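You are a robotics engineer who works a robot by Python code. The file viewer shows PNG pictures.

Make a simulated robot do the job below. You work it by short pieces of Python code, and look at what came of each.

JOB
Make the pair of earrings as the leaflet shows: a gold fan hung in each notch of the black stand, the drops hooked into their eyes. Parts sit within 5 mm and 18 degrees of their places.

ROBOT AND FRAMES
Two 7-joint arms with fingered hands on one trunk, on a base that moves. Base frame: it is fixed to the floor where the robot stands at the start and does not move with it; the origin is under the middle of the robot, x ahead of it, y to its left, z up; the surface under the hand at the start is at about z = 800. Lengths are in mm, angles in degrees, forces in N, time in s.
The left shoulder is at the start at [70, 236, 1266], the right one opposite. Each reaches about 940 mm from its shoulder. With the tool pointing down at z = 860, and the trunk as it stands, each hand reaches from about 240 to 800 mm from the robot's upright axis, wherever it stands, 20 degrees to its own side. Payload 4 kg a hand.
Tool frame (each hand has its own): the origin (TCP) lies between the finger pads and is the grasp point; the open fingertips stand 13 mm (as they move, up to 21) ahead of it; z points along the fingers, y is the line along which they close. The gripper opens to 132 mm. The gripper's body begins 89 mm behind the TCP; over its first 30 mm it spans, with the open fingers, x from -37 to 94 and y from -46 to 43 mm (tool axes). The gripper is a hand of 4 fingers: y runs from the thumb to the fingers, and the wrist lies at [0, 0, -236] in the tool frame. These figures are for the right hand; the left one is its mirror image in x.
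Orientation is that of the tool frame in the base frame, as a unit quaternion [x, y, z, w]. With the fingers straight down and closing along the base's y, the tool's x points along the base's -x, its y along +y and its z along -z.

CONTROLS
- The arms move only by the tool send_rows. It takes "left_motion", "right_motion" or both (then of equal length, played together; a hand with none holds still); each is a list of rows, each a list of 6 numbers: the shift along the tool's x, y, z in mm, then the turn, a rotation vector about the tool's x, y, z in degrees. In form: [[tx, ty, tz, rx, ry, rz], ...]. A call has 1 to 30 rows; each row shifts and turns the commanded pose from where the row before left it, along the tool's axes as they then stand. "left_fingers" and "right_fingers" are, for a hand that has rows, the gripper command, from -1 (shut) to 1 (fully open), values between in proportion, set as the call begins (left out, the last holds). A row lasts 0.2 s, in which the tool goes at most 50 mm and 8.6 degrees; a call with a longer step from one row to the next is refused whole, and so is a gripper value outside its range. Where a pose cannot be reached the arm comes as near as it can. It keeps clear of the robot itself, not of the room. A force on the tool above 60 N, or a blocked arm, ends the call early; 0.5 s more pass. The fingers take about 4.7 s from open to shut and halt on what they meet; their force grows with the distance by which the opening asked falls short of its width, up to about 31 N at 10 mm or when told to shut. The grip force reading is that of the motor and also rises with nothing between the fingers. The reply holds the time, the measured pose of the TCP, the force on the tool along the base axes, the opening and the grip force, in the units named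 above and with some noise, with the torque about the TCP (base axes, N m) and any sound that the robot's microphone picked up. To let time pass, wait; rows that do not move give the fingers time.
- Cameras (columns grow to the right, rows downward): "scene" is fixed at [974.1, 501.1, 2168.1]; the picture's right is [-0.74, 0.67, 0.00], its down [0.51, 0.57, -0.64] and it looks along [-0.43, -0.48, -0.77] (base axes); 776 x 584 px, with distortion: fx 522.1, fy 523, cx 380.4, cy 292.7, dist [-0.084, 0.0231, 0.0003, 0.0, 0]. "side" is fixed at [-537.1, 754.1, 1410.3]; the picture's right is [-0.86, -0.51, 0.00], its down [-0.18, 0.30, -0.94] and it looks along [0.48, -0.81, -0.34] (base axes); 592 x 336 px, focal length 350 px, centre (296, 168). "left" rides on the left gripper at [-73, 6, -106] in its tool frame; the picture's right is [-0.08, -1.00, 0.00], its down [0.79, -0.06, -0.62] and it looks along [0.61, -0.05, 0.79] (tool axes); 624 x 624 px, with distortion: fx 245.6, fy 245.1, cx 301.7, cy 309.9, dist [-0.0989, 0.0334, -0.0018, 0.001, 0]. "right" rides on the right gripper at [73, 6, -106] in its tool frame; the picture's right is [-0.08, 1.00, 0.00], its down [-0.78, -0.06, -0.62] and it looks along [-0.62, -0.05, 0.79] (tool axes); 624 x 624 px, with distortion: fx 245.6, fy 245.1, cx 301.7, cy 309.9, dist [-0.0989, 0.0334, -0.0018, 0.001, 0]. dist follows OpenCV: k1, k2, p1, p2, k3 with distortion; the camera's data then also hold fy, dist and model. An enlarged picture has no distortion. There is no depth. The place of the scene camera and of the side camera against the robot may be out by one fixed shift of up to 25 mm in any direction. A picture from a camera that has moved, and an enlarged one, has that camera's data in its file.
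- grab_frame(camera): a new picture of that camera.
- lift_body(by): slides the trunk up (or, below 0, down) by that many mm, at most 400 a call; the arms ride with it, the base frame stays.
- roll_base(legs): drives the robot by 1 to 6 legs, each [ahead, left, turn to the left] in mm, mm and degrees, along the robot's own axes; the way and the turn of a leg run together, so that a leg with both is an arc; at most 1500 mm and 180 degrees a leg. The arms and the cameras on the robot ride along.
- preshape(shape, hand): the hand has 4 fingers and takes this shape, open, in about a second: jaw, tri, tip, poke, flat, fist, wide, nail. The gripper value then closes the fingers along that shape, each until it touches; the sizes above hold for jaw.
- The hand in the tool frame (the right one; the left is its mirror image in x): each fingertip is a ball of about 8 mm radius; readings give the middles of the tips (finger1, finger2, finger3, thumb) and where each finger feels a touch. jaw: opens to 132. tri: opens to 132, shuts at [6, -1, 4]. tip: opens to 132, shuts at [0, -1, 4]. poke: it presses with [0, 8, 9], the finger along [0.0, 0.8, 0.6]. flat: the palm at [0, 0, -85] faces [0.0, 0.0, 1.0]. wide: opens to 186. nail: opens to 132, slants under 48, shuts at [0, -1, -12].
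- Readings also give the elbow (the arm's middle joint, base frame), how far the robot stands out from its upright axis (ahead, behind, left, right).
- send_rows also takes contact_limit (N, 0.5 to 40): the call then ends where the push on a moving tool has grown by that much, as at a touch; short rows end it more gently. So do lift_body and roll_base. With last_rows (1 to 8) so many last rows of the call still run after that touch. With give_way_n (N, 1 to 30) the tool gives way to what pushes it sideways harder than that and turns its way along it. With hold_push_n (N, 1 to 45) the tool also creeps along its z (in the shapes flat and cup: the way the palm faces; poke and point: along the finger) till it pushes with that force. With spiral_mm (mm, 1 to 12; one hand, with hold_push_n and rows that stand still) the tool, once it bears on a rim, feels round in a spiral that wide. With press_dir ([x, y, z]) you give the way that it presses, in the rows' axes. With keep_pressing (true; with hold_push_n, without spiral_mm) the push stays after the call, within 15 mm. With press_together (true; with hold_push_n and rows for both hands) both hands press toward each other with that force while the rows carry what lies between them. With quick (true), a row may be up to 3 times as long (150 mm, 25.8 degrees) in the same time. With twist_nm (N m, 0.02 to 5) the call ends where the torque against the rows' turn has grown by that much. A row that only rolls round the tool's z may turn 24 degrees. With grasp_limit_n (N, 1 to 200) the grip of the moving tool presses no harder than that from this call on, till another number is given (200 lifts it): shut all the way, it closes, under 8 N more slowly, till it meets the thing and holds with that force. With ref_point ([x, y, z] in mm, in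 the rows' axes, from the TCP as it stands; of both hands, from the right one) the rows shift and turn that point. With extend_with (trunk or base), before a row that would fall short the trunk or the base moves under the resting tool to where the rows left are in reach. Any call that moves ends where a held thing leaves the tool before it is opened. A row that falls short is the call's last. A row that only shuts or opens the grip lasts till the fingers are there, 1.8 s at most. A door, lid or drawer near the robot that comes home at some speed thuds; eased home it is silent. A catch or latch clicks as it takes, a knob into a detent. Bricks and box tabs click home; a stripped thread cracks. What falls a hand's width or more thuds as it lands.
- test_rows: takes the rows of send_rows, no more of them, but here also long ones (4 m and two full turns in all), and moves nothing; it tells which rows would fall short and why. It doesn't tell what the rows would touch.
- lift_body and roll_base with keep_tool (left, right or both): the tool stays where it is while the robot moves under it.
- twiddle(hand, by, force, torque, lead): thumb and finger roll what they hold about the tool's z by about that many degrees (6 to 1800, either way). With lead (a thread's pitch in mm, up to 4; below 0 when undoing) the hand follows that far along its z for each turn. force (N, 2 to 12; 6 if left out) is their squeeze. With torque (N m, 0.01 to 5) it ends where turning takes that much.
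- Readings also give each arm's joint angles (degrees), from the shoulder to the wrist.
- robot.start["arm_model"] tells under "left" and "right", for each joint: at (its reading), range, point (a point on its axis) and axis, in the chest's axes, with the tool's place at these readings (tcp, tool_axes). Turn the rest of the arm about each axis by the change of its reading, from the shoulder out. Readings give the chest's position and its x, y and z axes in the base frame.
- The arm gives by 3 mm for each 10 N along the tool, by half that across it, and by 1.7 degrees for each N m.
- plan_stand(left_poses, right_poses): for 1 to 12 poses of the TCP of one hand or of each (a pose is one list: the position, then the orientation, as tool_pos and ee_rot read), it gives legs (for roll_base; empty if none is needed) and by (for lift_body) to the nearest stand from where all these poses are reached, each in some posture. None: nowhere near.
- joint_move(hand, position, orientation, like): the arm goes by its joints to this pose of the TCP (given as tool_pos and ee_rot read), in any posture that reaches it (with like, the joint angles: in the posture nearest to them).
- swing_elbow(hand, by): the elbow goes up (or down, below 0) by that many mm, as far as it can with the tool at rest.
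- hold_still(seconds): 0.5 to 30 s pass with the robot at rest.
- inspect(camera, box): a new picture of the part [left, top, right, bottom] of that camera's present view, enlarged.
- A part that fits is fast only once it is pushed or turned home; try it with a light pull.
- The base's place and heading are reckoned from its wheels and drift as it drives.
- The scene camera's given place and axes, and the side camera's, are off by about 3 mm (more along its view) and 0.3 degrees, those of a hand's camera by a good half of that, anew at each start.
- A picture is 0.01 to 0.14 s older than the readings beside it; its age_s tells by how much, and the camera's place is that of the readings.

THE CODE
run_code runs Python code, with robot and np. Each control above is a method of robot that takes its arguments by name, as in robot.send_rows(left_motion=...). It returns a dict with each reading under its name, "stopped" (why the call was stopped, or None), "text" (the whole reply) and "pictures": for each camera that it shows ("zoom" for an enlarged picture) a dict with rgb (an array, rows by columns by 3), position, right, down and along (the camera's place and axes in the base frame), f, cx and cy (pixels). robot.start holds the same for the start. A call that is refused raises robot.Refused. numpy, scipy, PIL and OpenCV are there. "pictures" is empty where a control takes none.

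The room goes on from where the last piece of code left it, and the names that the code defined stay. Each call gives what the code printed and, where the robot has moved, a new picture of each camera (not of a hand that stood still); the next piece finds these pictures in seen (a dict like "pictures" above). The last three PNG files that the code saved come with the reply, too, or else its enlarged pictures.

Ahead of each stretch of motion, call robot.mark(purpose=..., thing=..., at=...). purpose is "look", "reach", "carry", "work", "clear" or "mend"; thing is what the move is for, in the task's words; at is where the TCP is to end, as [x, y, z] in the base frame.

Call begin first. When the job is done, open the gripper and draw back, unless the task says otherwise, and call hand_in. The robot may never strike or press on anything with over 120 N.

Request:
begin()

```text
The code runs in /workdir/runs/start0.
time: 0.0
left_tool_pos: [458.2, 322.9, 1070.6]
left_ee_rot: [0.001, 1.0, 0.0, 0.0]
left_ft_force: [-0.5, -0.4, 0.3]
left_torque: [0.01, 0.01, 0.04]
left_grip_width: 131.7
left_gripper_force: 0.2
left_shape: jaw
left_fingertips: [[-23.4, 73.9, 4.6], [0.3, 73.9, 4.8], [23.8, 74.2, 5.1], [0.2, -76.0, 3.8]]
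left_joint angles: [-25.1, 140.4, 21.0, 120.2, -53.2, 30.4, -118.5]
left_elbow: [216.2, 450.5, 1501.9]
right_tool_pos: [530.8, -136.5, 1129.6]
right_ee_rot: [0.0, 1.0, -0.001, -0.001]
right_ft_force: [0.1, 0.1, 0.9]
right_torque: [0.01, 0.01, 0.02]
right_grip_width: 132.0
right_gripper_force: 0.0
right_shape: jaw
right_fingertips: [[22.7, 74.2, 4.7], [-0.4, 73.9, 5.3], [-23.1, 73.4, 5.2], [0.2, -74.7, 3.6]]
right_joint angles: [125.2, 26.0, -109.5, 96.7, -83.7, 30.6, 67.0]
right_elbow: [341.7, -361.0, 1445.6]
trunk travel left (down, up): [-745.0, 195.0]
robot x, y, heading: [3.6, -0.6, 0.1]
stands out: [583.0, 288.0, 532.0, 436.0]
chest position: [3.8, 0.3, 1266.4]
chest axes: [[1.0, 0.0, -0.0034], [0.0, 1.0, -0.0007], [0.0034, 0.0007, 1.0]]
at 0 s; pictures: scene, right, left, side
```

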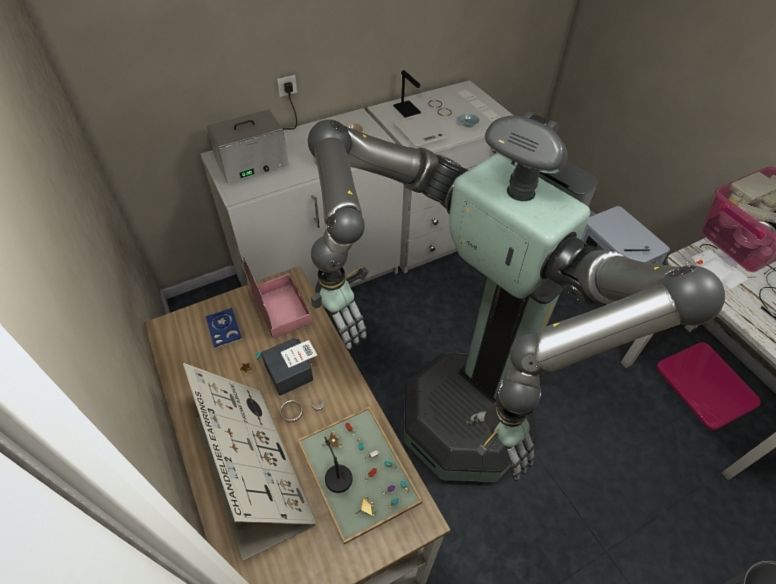

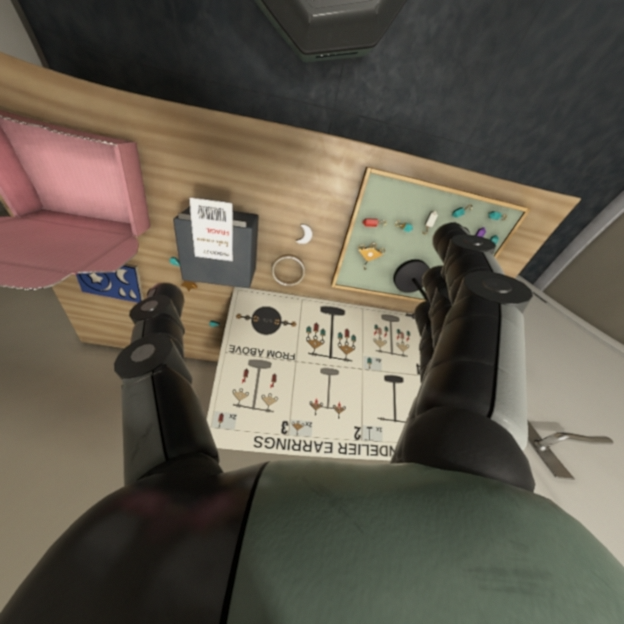

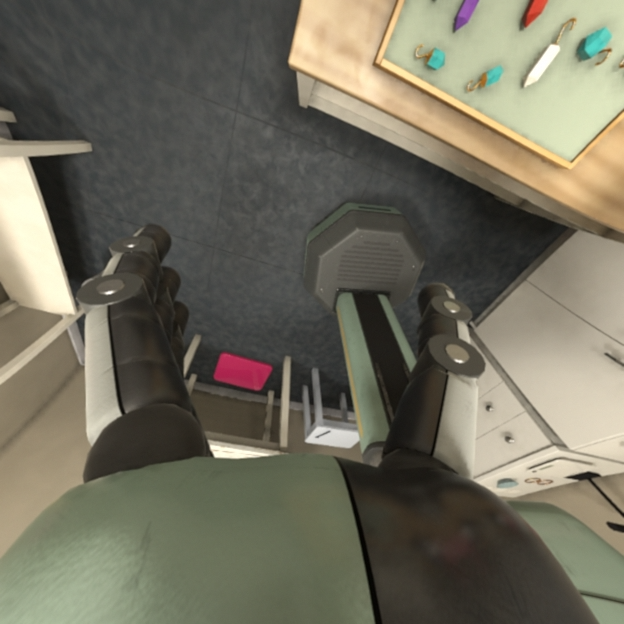

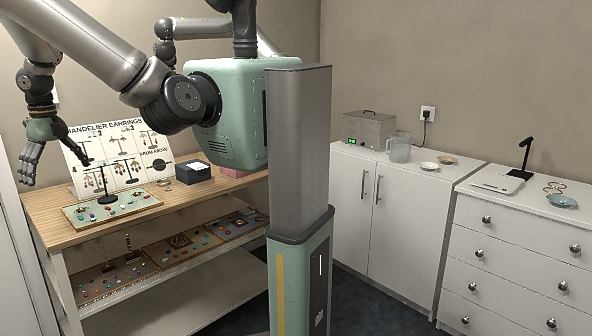

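```python
from PIL import Image
import cv2
def save(p,name):
    Image.fromarray(p['rgb']).save(name)
r=robot.inspect(camera='scene',box=[170,350,330,560]); z1=r['pictures']['zoom']; save(z1,'a.png')
print(r['text'])
r=robot.inspect(camera='scene',box=[290,400,430,550]); z2=r['pictures']['zoom']; save(z2,'b.png')
r=robot.inspect(camera='right',box=[200,280,440,470]); z3=r['pictures']['zoom']; Image.fromarray(z3['rgb'][::-1,::-1]).save('c.png')
print({k:(v if k!='rgb' else v.shape) for k,v in z3.items()})
print(robot.start.keys())
print(robot.start['arm_model'])
```

```text
2.67 times; it has an f, cx and cy of its own
{'position': array([ 456.4, -130.6, 1234.6]), 'right': array([ 0.0791,  0.9969, -0.0026]), 'down': array([ 0.7861, -0.0608,  0.6152]), 'along': array([ 0.6131, -0.0507, -0.7884]), 'f': 601.2, 'cx': 263.8, 'cy': 139.8, 'age_s': 0.041, 'rgb': (624, 624, 3)}
dict_keys(['stopped', 'text', 'time', 'left_tool_pos', 'left_ee_rot', 'left_ft_force', 'left_torque', 'left_grip_width', 'left_gripper_force', 'left_shape', 'left_fingertips', 'left_joint angles', 'left_elbow', 'right_tool_pos', 'right_ee_rot', 'right_ft_force', 'right_torque', 'right_grip_width', 'right_gripper_force', 'right_shape', 'right_fingertips', 'right_joint angles', 'right_elbow', 'trunk travel left (down, up)', 'robot x, y, heading', 'stands out', 'chest position', 'chest axes', 'pictures', 'arm_model'])
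{'left': {'at': [-25.13, 140.43, 21.0, 120.16, -53.24, 30.41, -118.53], 'range': [[-66.0, 170.0], [-23.0, 147.0], [-147.0, 147.0], [2.0, 144.0], [-84.0, 84.0], [-115.0, 115.0], [-172.0, 172.0]], 'point': [[65.7, 161.4, 0.6], [65.7, 234.7, 0.7], [99.6, 301.0, 73.5], [208.2, 447.1, 237.7], [414.5, 303.6, 110.1], [449.8, 322.6, 42.6], [450.1, 322.6, -12.4]], 'axis': [[0.0, -1.0, -0.0007], [0.9068, 0.0003, -0.4215], [-0.3249, -0.6366, -0.6994], [0.0743, 0.72, -0.6899], [-0.7546, -0.4117, -0.5109], [-0.4778, 0.8784, -0.002], [-0.0058, -0.0009, 1.0]], 'slides': [False, False, False, False, False, False, False], 'tcp': [451.2, 322.8, -193.7], 'tool_axes': [[-1.0, -0.0002, -0.0058], [-0.0002, 1.0, 0.0009], [0.0058, 0.0009, -1.0]]}, 'right': {'at': [125.23, 25.98, -109.45, 96.7, -83.7, 30.61, 67.02], 'range': [[-66.0, 170.0], [-23.0, 147.0], [-147.0, 147.0], [2.0, 144.0], [-84.0, 84.0], [-115.0, 115.0], [-172.0, 172.0]], 'point': [[65.7, -163.1, 0.4], [65.7, -236.3, 0.3], [142.1, -282.0, 54.6], [336.8, -362.0, 180.3], [485.0, -122.4, 170.6], [522.1, -138.0, 103.3], [522.4, -138.0, 48.3]], 'axis': [[0.0, -1.0, -0.0007], [0.5797, 0.0005, -0.8149], [0.7325, -0.4384, 0.5208], [-0.4277, 0.2988, 0.8531], [0.7893, -0.3364, 0.5136], [0.3909, 0.9204, 0.0022], [0.0055, 0.0, -1.0]], 'slides': [False, False, False, False, False, False, False], 'tcp': [523.4, -138.0, -133.1], 'tool_axes': [[-1.0, 0.0006, -0.0055], [0.0006, 1.0, 0.0], [0.0055, 0.0, -1.0]]}}
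at 0 s; pictures: a.png, b.png, c.png
```

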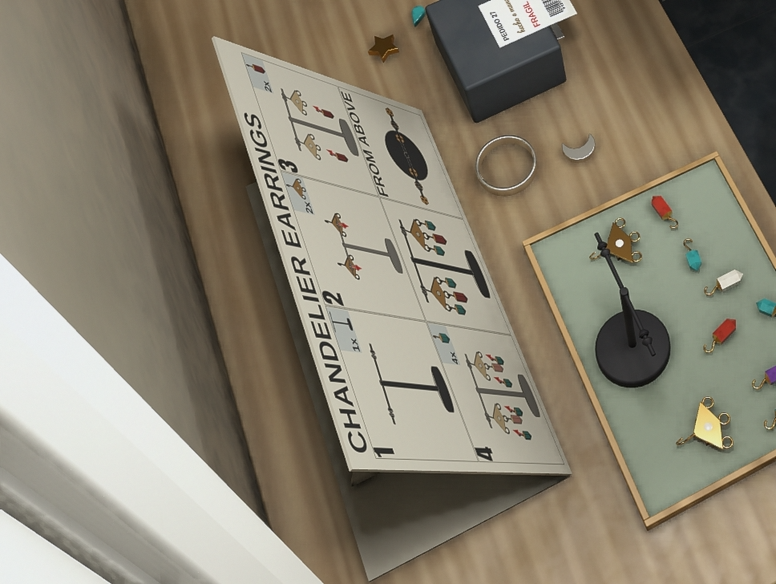

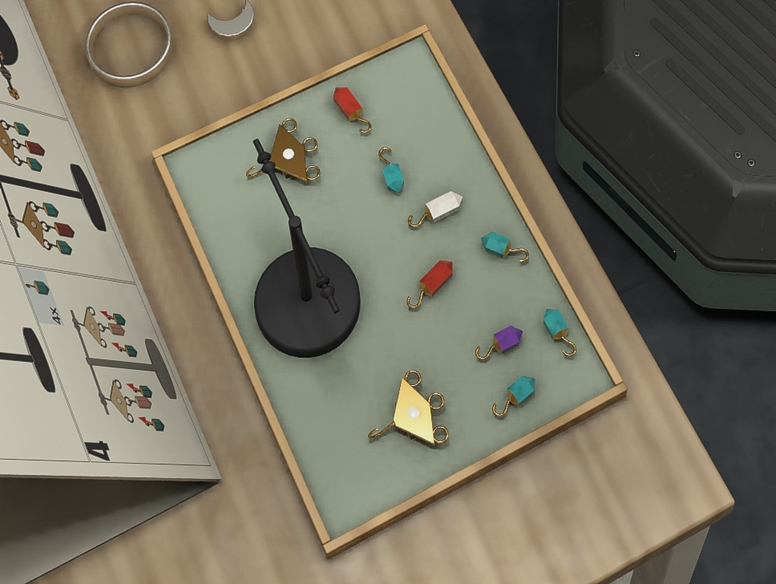

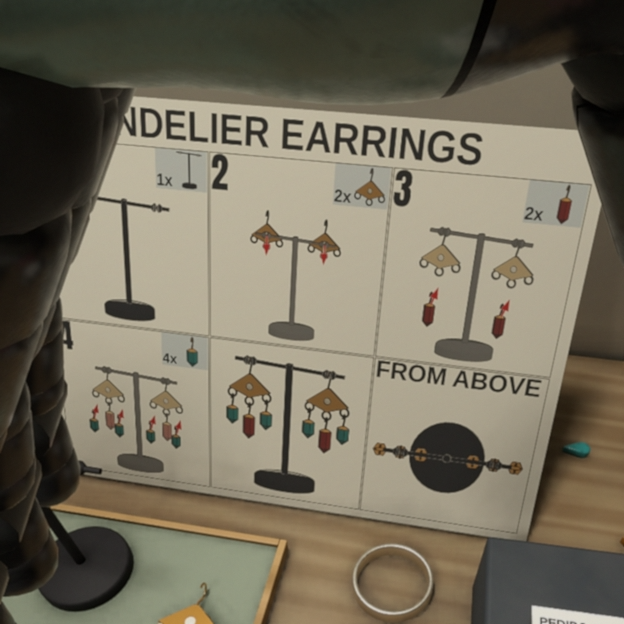

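```python
def insp(cam,box,name=None,flip=False):
    r=robot.inspect(camera=cam,box=[int(b) for b in box]); z=r['pictures']['zoom']
    if name:
        Image.fromarray(z['rgb'][::-1,::-1] if flip else z['rgb']).save(name)
    return z
z=insp('right',[296,298,366,368],'a.png',True)
z=insp('right',[225,285,305,365],'b.png',True)
z=insp('right',[215,345,315,445],'c.png',True)
```

```text
at 0 s; pictures: a.png, b.png, c.png
```

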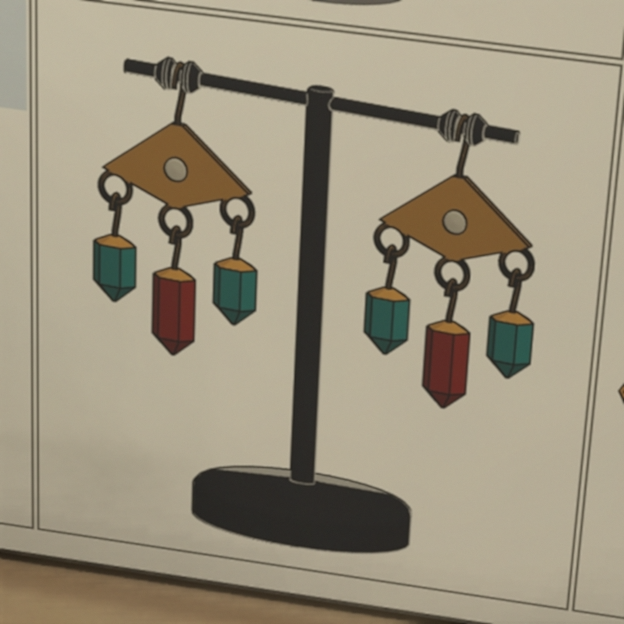

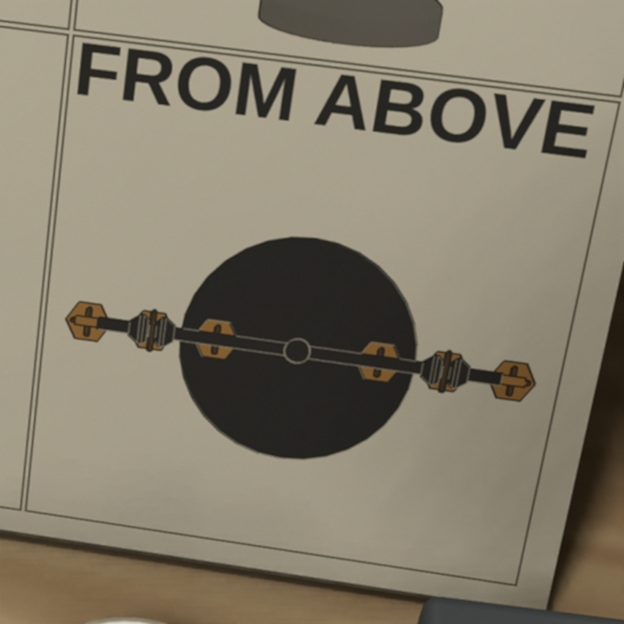

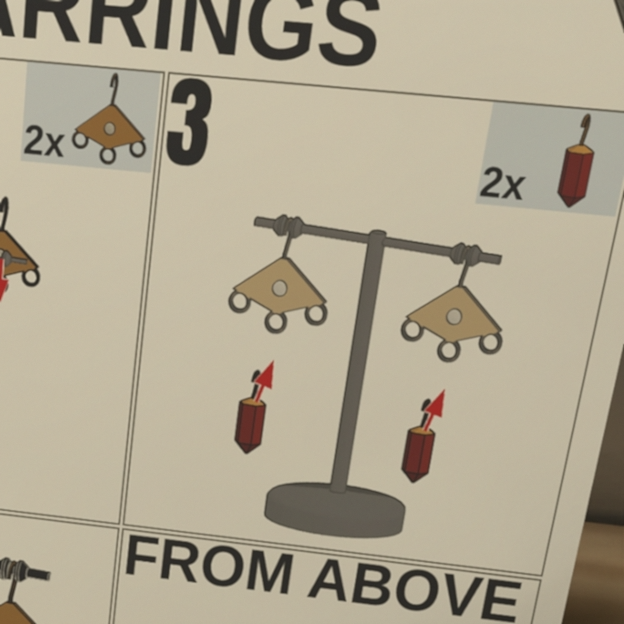

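```python
zA=insp('scene',[315,415,395,475],'a.png')
zB=insp('scene',[345,460,425,520],'b.png')
zC=insp('side',[60,150,170,235],'c.png')
for z in (zA,zB,zC): print({k:(v if k!='rgb' else v.shape) for k,v in z.items()})
```

```text
{'position': array([ 974.1,  501.1, 2168.1]), 'right': array([-0.7428,  0.6695,  0.    ]), 'down': array([ 0.5135,  0.5698, -0.6416]), 'along': array([-0.4295, -0.4766, -0.7671]), 'f': 4964.3, 'cx': 632.1, 'cy': -1166.5, 'age_s': 0.03, 'rgb': (584, 776, 3)}
{'position': array([ 974.1,  501.1, 2168.1]), 'right': array([-0.7428,  0.6695,  0.    ]), 'down': array([ 0.5135,  0.5698, -0.6416]), 'along': array([-0.4295, -0.4766, -0.7671]), 'f': 4908.1, 'cx': 344.1, 'cy': -1583.4, 'age_s': 0.03, 'rgb': (584, 776, 3)}
{'position': array([-537.1,  754.1, 1410.3]), 'right': array([-0.8588, -0.5123,  0.    ]), 'down': array([-0.1766,  0.296 , -0.9387]), 'along': array([ 0.4809, -0.8062, -0.3446]), 'f': 1383.8, 'cx': 1011.5, 'cy': 71.2, 'age_s': 0.016, 'rgb': (336, 592, 3)}
at 0 s; pictures: a.png, b.png, c.png
```

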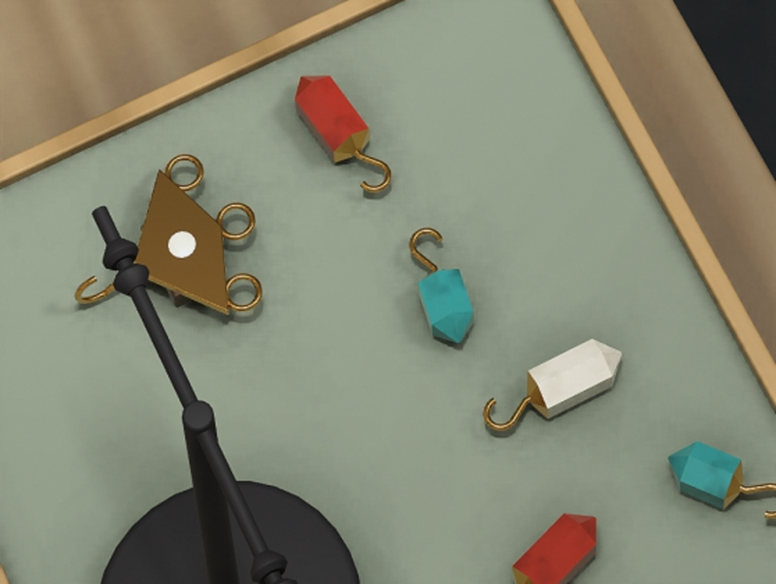

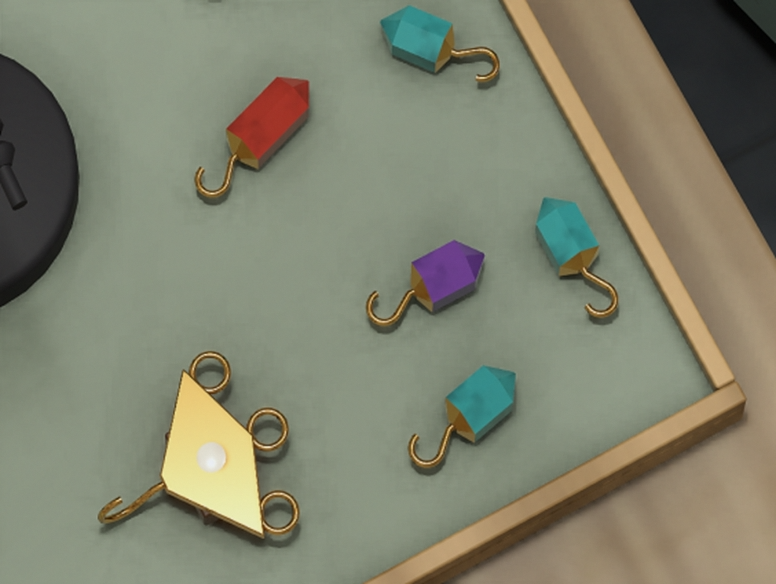

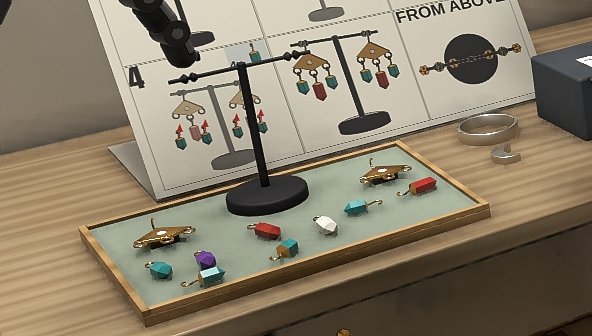

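```python
z=insp('side',[72,200,102,218],'a.png')
z=insp('side',[128,185,158,203],'b.png')
z=insp('scene',[350,492,385,520],'c.png')
```

```text
at 0 s; pictures: a.png, b.png, c.png
```

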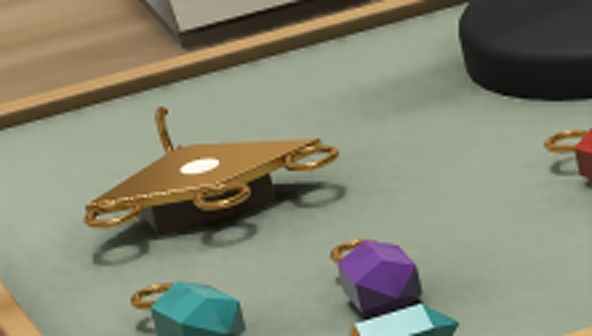

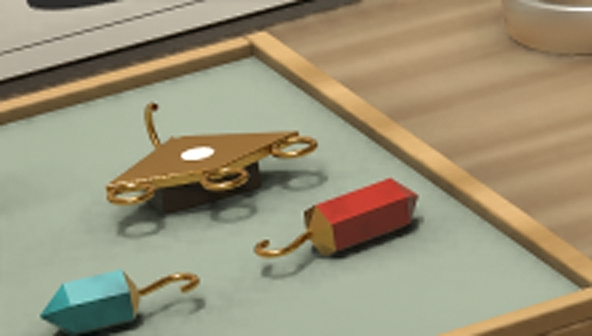

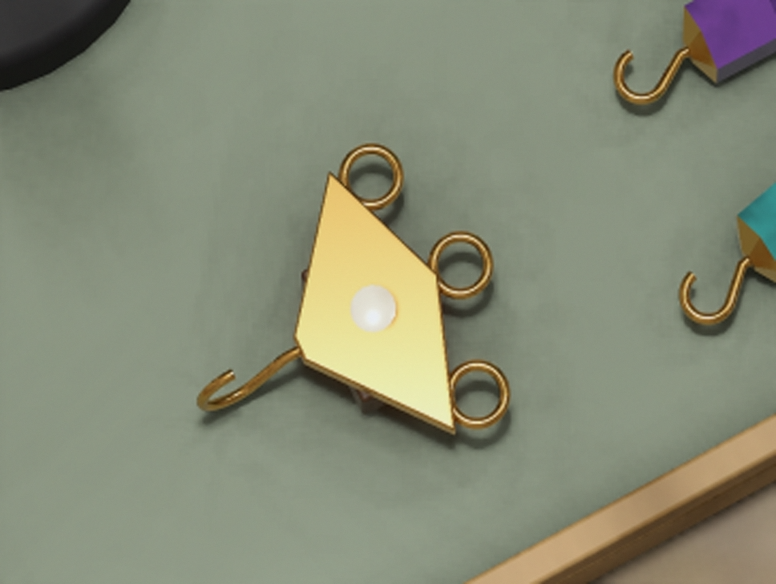

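```python
z=insp('right',[345,205,415,275],'a.png',True)
z=insp('left',[400,0,520,120],'b.png')
z=insp('left',[504,0,624,120],'c.png')
```

```text
at 0 s; pictures: a.png, b.png, c.png
```

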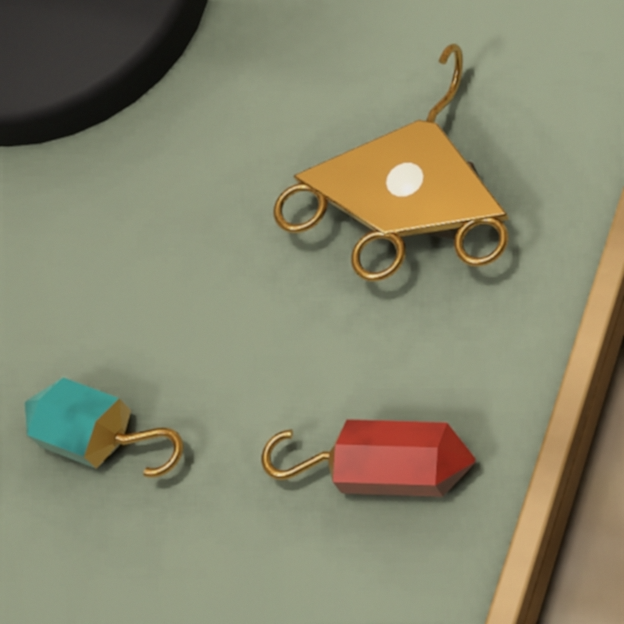

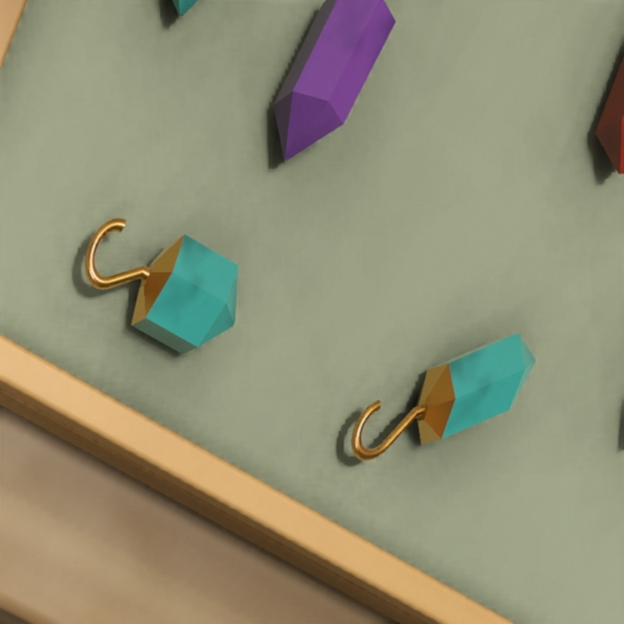

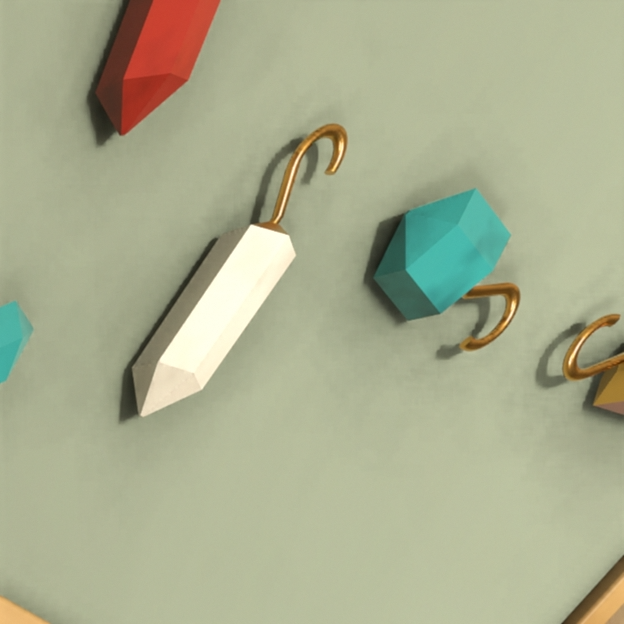

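```python
from scipy.spatial.transform import Rotation as Rot
from scipy.optimize import least_squares
np.set_printoptions(precision=2,suppress=True,linewidth=160)
def camR(c):
    R=np.array([c['right'],c['down'],c['along']],float)
    U,S,Vt=np.linalg.svd(R); return U@Vt
def ray(c,uv):
    u,v=uv
    if 'dist' in c and c.get('dist') is not None:
        K=np.array([[c['f'],0,c['cx']],[0,c.get('fy',c['f']),c['cy']],[0,0,1]])
        p=cv2.undistortPoints(np.array([[[u,v]]],float),K,np.array(c['dist'],float))[0,0]
        d=np.array([p[0],p[1],1])
    else:
        d=np.array([(u-c['cx'])/c['f'],(v-c['cy'])/c['f'],1])
    d=camR(c).T@d
    return np.array(c['position'],float),d/np.linalg.norm(d)
def proj(c,P):
    P=np.atleast_2d(P); q=(P-np.array(c['position']))@camR(c).T
    x=q[:,0]/q[:,2]; y=q[:,1]/q[:,2]
    if 'dist' in c and c.get('dist') is not None:
        k1,k2,p1,p2,k3=c['dist']; r2=x*x+y*y; s=1+k1*r2+k2*r2*r2+k3*r2**3
        x,y=x*s+2*p1*x*y+p2*(r2+2*x*x), y*s+p1*(r2+2*y*y)+2*p2*x*y
    return np.stack([c['f']*x+c['cx'],c.get('fy',c['f'])*y+c['cy']],1)
def tri(obs):
    A=np.zeros((3,3));b=np.zeros(3);rs=[]
    for c,uv in obs:
        o,d=ray(c,uv);M=np.eye(3)-np.outer(d,d);A+=M;b+=M@o;rs.append((o,M))
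    P=np.linalg.solve(A,b)
    return P,[round(float(np.linalg.norm(M@(P-o))),2) for o,M in rs]
def onz(c,uv,z):
    o,d=ray(c,uv); return o+d*(z-o[2])/d[2]
print({k:(v if k!='rgb' else v.shape) for k,v in robot.start['pictures']['left'].items()})
V={}
V['r_fan']=insp('right',[345,205,415,275],'a.png')
V['s_fan']=insp('scene',[322,418,372,456],'b.png')
V['d_fan']=insp('side',[122,182,158,203],'c.png')
```

```text
{'position': array([ 531.5,  329.8, 1175.7]), 'right': array([ 0.08, -1.  ,  0.  ]), 'down': array([-0.78, -0.06,  0.62]), 'along': array([-0.62, -0.05, -0.79]), 'f': 245.6, 'cx': 301.7, 'cy': 309.9, 'fy': 245.1, 'dist': array([-0.1 ,  0.03, -0.  ,  0.  ,  0.  ]), 'model': 'radial', 'age_s': 0.036, 'rgb': (624, 624, 3)}
at 0 s; pictures: a.png, b.png, c.png
```

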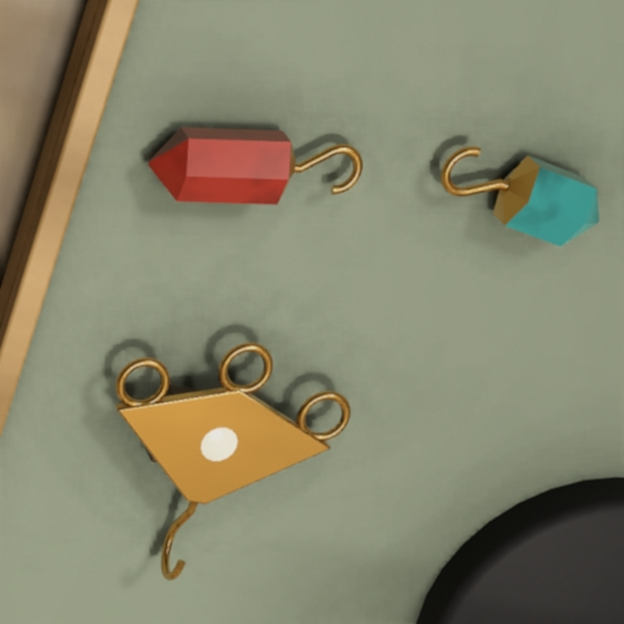

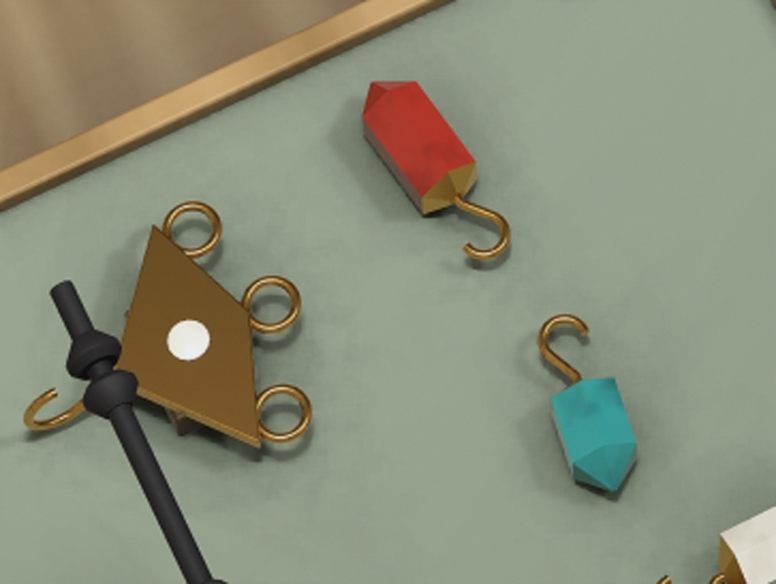

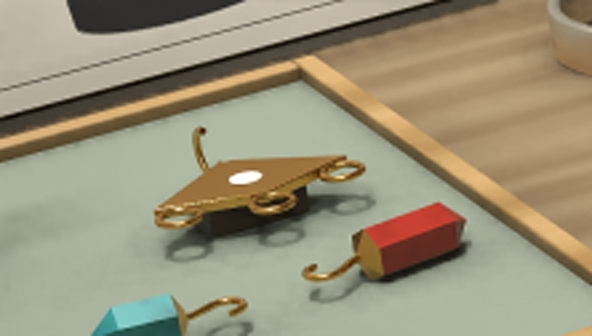

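```python
V['r2']=insp('right',[420,180,520,280],'a.png')
V['l2']=insp('left',[400,0,624,224],'b.png')
V['s2']=insp('scene',[352,440,432,515],'c.png')
```

```text
at 0 s; pictures: a.png, b.png, c.png
```

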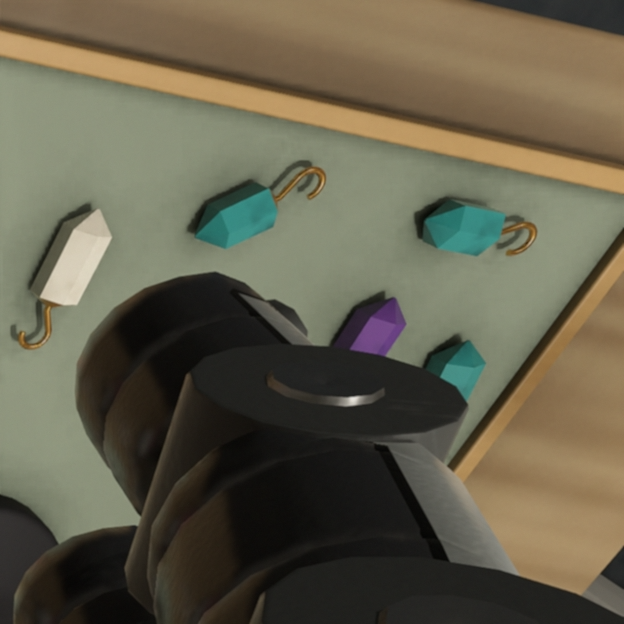

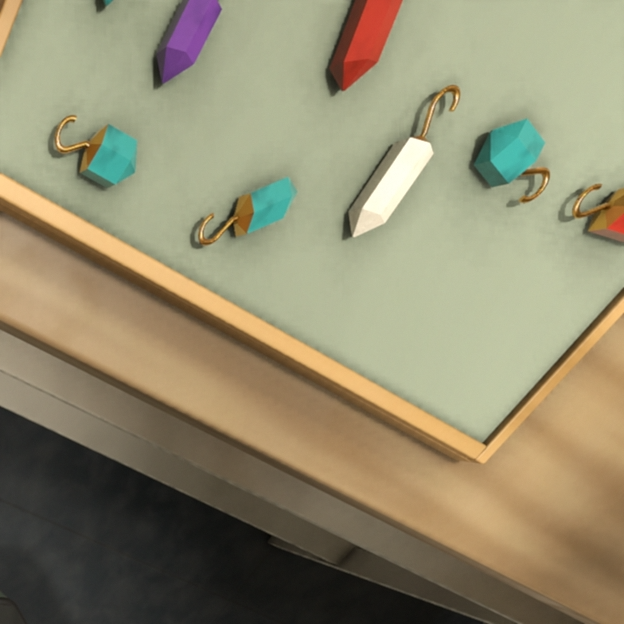

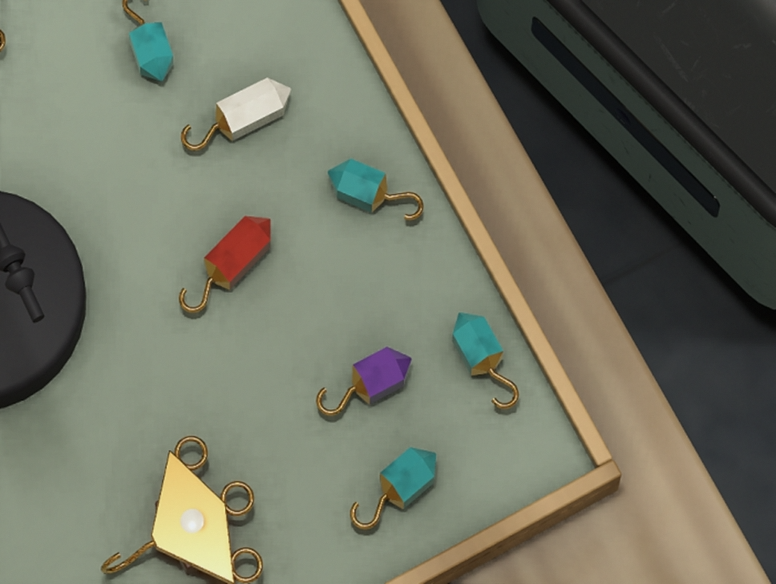

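```python
V['d2']=insp('side',[72,192,135,228],'a.png')
V['d3']=insp('side',[82,156,132,184],'b.png')
V['s3']=insp('scene',[305,428,375,498],'c.png')
V['l3']=insp('left',[400,0,520,120])
V['l4']=insp('left',[504,0,624,120])
```

```text
at 0 s; pictures: a.png, b.png, c.png
```

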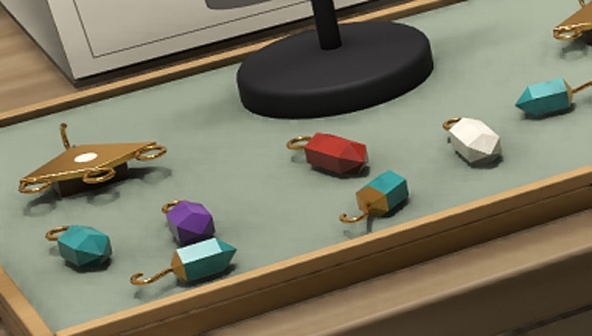

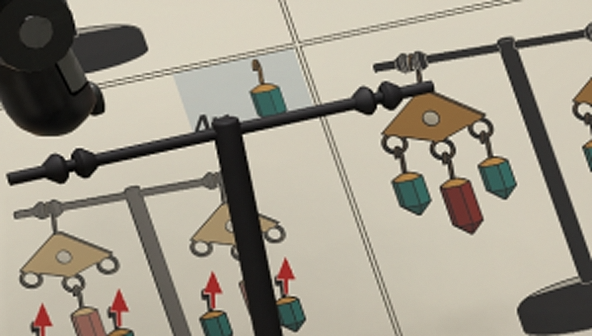

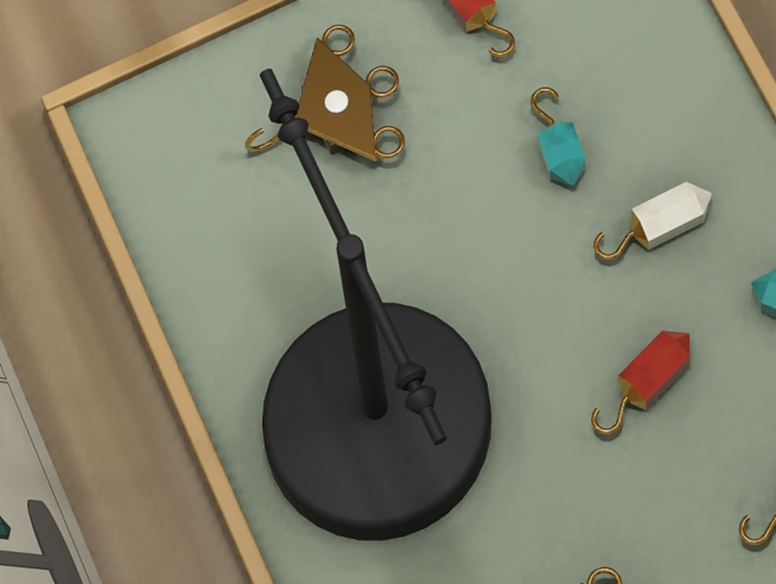

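```python
OBS={
'F1e0':{'r_fan':(143,383),'s_fan':(193,229),'d_fan':(342,171)},
'F1e1':{'r_fan':(246,368),'s_fan':(272,304),'d_fan':(272,203)},
'F1e2':{'r_fan':(324,415),'s_fan':(284,413),'d_fan':(178,217)},
'F1p':{'r_fan':(219,444),'s_fan':(188,340),'d_fan':(245,178)},
'R1t':{'r_fan':(150,162),'s_fan':(372,83)},
'R1r':{'r_fan':(296,167),'s_fan':(458,199),'d_fan':(358,259)},
'T1t':{'s_fan':(614,490),'d2':(516,104),'l4':(455,230)},
'Wt':{'r2':(99,209),'l4':(141,415),'s2':(291,89),'s3':(711,193)},
'Wr':{'r2':(50,304),'l4':(276,222),'s2':(218,125),'s3':(634,233)},
'T2t':{'r2':(195,236),'l3':(535,360),'s2':(329,175)},
'T2r':{'l3':(423,410),'s2':(386,197),'d2':(366,207)},
'T3t':{'s2':(460,313),'d2':(236,249),'r2':(424,223)},
'T3r':{'l3':(149,273),'s2':(492,371),'d2':(174,268)},
'Pt':{'r2':(395,297),'l3':(286,159),'s2':(411,360)},
'T4t':{'r2':(469,340),'s2':(436,453),'l3':(181,211)},
'R2t':{'l4':(123,135),'s2':(270,219),'s3':(689,334),'d2':(367,160)},
'N1':{'s3':(289,120),'s_fan':(102,373),'d3':(377,99)},
'N2':{'s3':(415,387),'s2':(15,269),'d3':(70,166)},
'E1':{'s3':(266,72),'d3':(432,88)},
'E2':{'s3':(439,440),'d3':(9,179)},
'Top':{'s3':(350,246),'d3':(226,120)},
'F2p':{'s2':(192,520),'d2':(86,158)},
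'F2e0':{'s2':(191,452),'d2':(150,153)},
'F2e1':{'s2':(238,498),'d2':(99,175)},
'F2e2':{'s2':(246,565),'d2':(35,186)},
}
def corr(c,x):
    c=dict(c); R=Rot.from_rotvec(np.radians(x[3:6])).as_matrix()
    c['position']=np.array(c['position'])+x[:3]
    for k in('right','down','along'): c[k]=R@np.array(c[k])
    return c
ci={'s':0,'d':1,'r':2,'l':3}
names=list(OBS)
P0=np.array([tri([(V[k],uv) for k,uv in OBS[n].items()])[0] for n in names])
def res(x):
    cs=x[:24].reshape(4,6); sh=x[24:27]; P=x[27:].reshape(-1,3); out=[]
    for i,n in enumerate(names):
        for k,uv in OBS[n].items():
            c=corr(V[k],cs[ci[k[0]]]); o,d=ray(c,uv); e=(P[i]-o); out+=list((e-d*(e@d))/0.35)
    out+=list((cs[0,:3]-sh)/4)+list((cs[1,:3]-sh)/4)+list(sh/15)+list(cs[:2,3:].ravel()/0.3)+list(cs[2:,:3].ravel()/1.7)+list(cs[2:,3:].ravel()/0.2)
    return np.array(out)
s=least_squares(res,np.r_[np.zeros(27),P0.ravel()])
CS=s.x[:24].reshape(4,6); print(CS,s.x[24:27],s.cost)
PT=dict(zip(names,s.x[27:].reshape(-1,3)))
for n in names: print(n,PT[n],tri([(corr(V[k],CS[ci[k[0]]]),uv) for k,uv in OBS[n].items()])[1])
```

```text
[[-25.63 -19.67 -42.6    0.37   0.31   0.02]
 [ -0.15 -22.8  -32.6   -0.4   -0.76   0.32]
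 [  1.47   5.72  -2.77  -0.48   0.18   1.28]
 [ -1.31  -5.46   3.24   0.26   0.2   -1.49]] [-12.45 -20.5  -36.31] 1348.7632564400387
F1e0 [634.05 -36.5  834.1 ] [0.16, 0.29, 0.4]
F1e1 [632.35 -16.03 833.69] [0.1, 0.22, 0.2]
F1e2 [643.58   1.2  833.86] [0.52, 0.34, 0.43]
F1p [647.97 -20.05 835.27] [0.29, 0.32, 0.28]
R1t [591.26 -38.22 830.39] [0.19, 0.19]
R1r [593.8  -10.61 829.91] [0.18, 0.14, 0.26]
T1t [607.02  48.56 831.97] [2.59, 2.22, 4.64]
Wt [577.34  81.25 826.9 ] [0.18, 1.85, 0.83, 1.09]
Wr [604.25  74.32 827.7 ] [0.58, 1.48, 0.59, 0.51]
T2t [587.81 111.63 825.64] [0.9, 1.74, 0.97]
T2r [579.6  131.5  828.28] [1.66, 1.55, 0.19]
T3t [586.91 174.93 827.78] [0.34, 1.58, 1.53]
T3r [594.2  196.68 828.94] [3.31, 2.06, 1.63]
Pt [610.05 175.97 825.94] [2.36, 3.62, 1.61]
T4t [616.36 198.68 826.11] [5.22, 7.14, 11.2]
R2t [613.23 110.68 829.63] [2.11, 0.53, 0.4, 1.27]
N1 [691.07  23.9  960.48] [0.18, 0.09, 0.2]
N2 [713.29 108.49 960.47] [0.08, 0.02, 0.09]
E1 [686.83   7.88 960.21] [0.13, 0.13]
E2 [717.7  124.3  960.48] [0.14, 0.14]
Top [702.09  66.06 964.16] [0.3, 0.3]
F2p [697.12 167.91 834.92] [0.3, 0.3]
F2e0 [683.3  151.56 833.58] [0.4, 0.4]
F2e1 [681.45 172.1  833.42] [0.19, 0.19]
F2e2 [693.15 189.23 833.36] [0.3, 0.3]
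at 0 s; pictures: none, as the robot has not moved
```

```python
OBS['T4t']['l3']=(181,15)
P0=np.array([tri([(V[k],uv) for k,uv in OBS[n].items()])[0] for n in names])
s=least_squares(res,np.r_[np.zeros(27),P0.ravel()],loss='soft_l1',f_scale=2)
CS=s.x[:24].reshape(4,6); print(CS,s.x[24:27],s.cost)
PT=dict(zip(names,s.x[27:].reshape(-1,3)))
for n in names: print(n,PT[n],tri([(corr(V[k],CS[ci[k[0]]]),uv) for k,uv in OBS[n].items()])[1])
```

```text
[[-10.68   3.46 -13.23  -0.04  -0.05  -0.33]
 [-10.41   5.85 -10.57  -0.24  -0.05  -0.1 ]
 [  0.44   0.4    1.41   0.11  -0.1    0.18]
 [ -0.32  -0.46  -1.24   0.14   0.07   0.05]] [-10.2    4.49 -11.5 ] 83.2633003408517
F1e0 [644.13 -37.28 823.76] [0.11, 0.09, 0.08]
F1e1 [642.6  -16.04 823.52] [0.06, 0.06, 0.02]
F1e2 [654.43   1.65 823.72] [0.24, 0.17, 0.18]
F1p [658.75 -20.42 824.95] [0.02, 0.03, 0.02]
R1t [599.66 -38.63 820.05] [0.14, 0.14]
R1r [602.74  -9.92 820.09] [0.22, 0.17, 0.2]
T1t [617.86  51.8  820.79] [2.68, 2.4, 4.92]
Wt [586.88  85.23 819.33] [0.13, 0.78, 0.28, 0.57]
Wr [614.46  77.87 819.39] [0.28, 0.66, 0.34, 0.23]
T2t [597.46 116.31 818.42] [0.17, 0.29, 0.27]
T2r [588.51 136.04 819.26] [0.28, 0.22, 0.48]
T3t [597.87 181.92 819.51] [0.42, 0.08, 0.43]
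T3r [602.99 202.86 819.62] [0.15, 0.49, 0.47]
Pt [620.22 182.2  818.98] [0.14, 0.18, 0.23]
T4t [635.44 210.27 819.38] [0.03, 0.13, 0.11]
R2t [623.36 114.67 819.75] [0.89, 0.1, 0.24, 1.18]
N1 [702.42  25.54 954.09] [0.09, 0.14, 0.08]
N2 [725.86 112.61 953.93] [0.02, 0.04, 0.02]
E1 [697.98   9.12 953.8 ] [0.14, 0.14]
E2 [730.5  128.84 953.93] [0.0, 0.0]
Top [714.03  68.99 957.8 ] [0.25, 0.25]
F2p [710.42 173.1  824.4 ] [0.11, 0.11]
F2e0 [696.09 156.36 823.14] [0.23, 0.23]
F2e1 [694.34 177.56 823.06] [0.04, 0.04]
F2e2 [706.5  195.12 822.89] [0.05, 0.05]
at 0 s; pictures: none, as the robot has not moved
```

```python
del OBS['T1t']['l4']
s=least_squares(res,s.x,loss='soft_l1',f_scale=2)
CS=s.x[:24].reshape(4,6); print(CS); PT=dict(zip(names,s.x[27:].reshape(-1,3)))
for n in names: print(n,PT[n])
def cc(z,cam):
    return corr(z,CS[{'scene':0,'side':1,'right':2,'left':3}[cam]])
def ortho(c,O,ex,ey,half=(30,30),sc=12,grid=5):
    # image x = ex, image up = ey
    W=int(2*half[0]*sc);H=int(2*half[1]*sc)
    u,v=np.meshgrid((np.arange(W)-W/2)/sc,-(np.arange(H)-H/2)/sc)
    P=np.array(O)+u.reshape(-1,1)*np.array(ex)+v.reshape(-1,1)*np.array(ey)
    m=proj(c,P).astype(np.float32)
    im=cv2.remap(c['rgb'],m[:,0].reshape(H,W),m[:,1].reshape(H,W),cv2.INTER_CUBIC)
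    ov=im.copy()
    for g in np.arange(-100,101,grid):
        x=int(round(W/2+g*sc));y=int(round(H/2-g*sc))
        col=(255,255,255) if g else (0,0,255)
        cv2.line(ov,(x,0),(x,H),col,1);cv2.line(ov,(0,y),(W,y),col,1)
    im=cv2.addWeighted(im,0.7,ov,0.3,0)
    for g in np.arange(-100,101,grid):
        x=int(round(W/2+g*sc));y=int(round(H/2-g*sc))
        cv2.putText(im,str(g),(x+1,12),0,0.35,(0,0,0),1);cv2.putText(im,str(g),(1,y-1),0,0.35,(0,0,0),1)
    return im
def unit(v): v=np.array(v,float); return v/np.linalg.norm(v)
Z=np.array([0,0,1.])
ex=unit((PT['F1e0']-PT['F1e2'])*[1,1,0]); ey=np.cross(Z,ex)
Image.fromarray(ortho(cc(V['r_fan'],'right'),PT['F1e1']+ey*20,ex,ey,(32,32),13)).save('a.png')
e1=unit((PT['R1r']-PT['R1t'])*[1,1,0]); e0=np.cross(e1,Z)
a=ortho(cc(V['r_fan'],'right'),PT['R1r'],e0,e1,(12,32),16); b=ortho(cc(V['s_fan'],'scene'),PT['R1r'],e0,e1,(12,32),16)
Image.fromarray(np.hstack([a,b])).save('b.png')
V['s_f2']=insp('scene',[350,492,385,520])
ex2=unit((PT['F2e0']-PT['F2e2'])*[1,1,0]); ey2=np.cross(Z,ex2)
a=ortho(cc(V['s_f2'],'scene'),PT['F2e1']+ey2*30,ey2,Z,(25,14),16); b=ortho(cc(V['r_fan'],'right'),PT['F1e1']+ey*30,ey,Z,(25,14),16)
Image.fromarray(np.vstack([a,b])).save('c.png')
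print(ex,ex2)
```

```text
[[ -9.33   0.17 -14.67   0.09   0.04  -0.2 ]
 [ -9.04   2.58 -11.78  -0.15  -0.06  -0.06]
 [  0.58  -0.26   0.94   0.05  -0.11   0.19]
 [ -0.46   0.24  -0.77   0.03   0.03  -0.06]]
F1e0 [644.78 -38.04 822.14]
F1e1 [643.21 -16.79 821.96]
F1e2 [655.     0.92 822.2 ]
F1p [659.37 -21.16 823.38]
R1t [600.24 -39.48 818.45]
R1r [603.29 -10.71 818.57]
T1t [618.92  51.34 818.87]
Wt [587.13  84.26 818.33]
Wr [614.78  76.93 818.54]
T2t [597.64 115.32 817.54]
T2r [588.68 135.06 818.12]
T3t [598.06 181.06 818.44]
T3r [603.13 202.03 818.58]
Pt [620.42 181.32 818.03]
T4t [635.66 209.44 818.45]
R2t [623.61 113.74 818.6 ]
N1 [703.05  24.55 952.38]
N2 [726.29 111.63 952.39]
E1 [698.66   8.13 952.06]
E2 [730.88 127.86 952.42]
Top [714.57  67.99 956.17]
F2p [710.54 172.39 823.23]
F2e0 [696.26 155.63 821.94]
F2e1 [694.46 176.82 821.91]
F2e2 [706.57 194.38 821.77]
[-0.25 -0.97 -0.  ] [-0.26 -0.97  0.  ]
at 0 s; pictures: a.png, b.png, c.png
```

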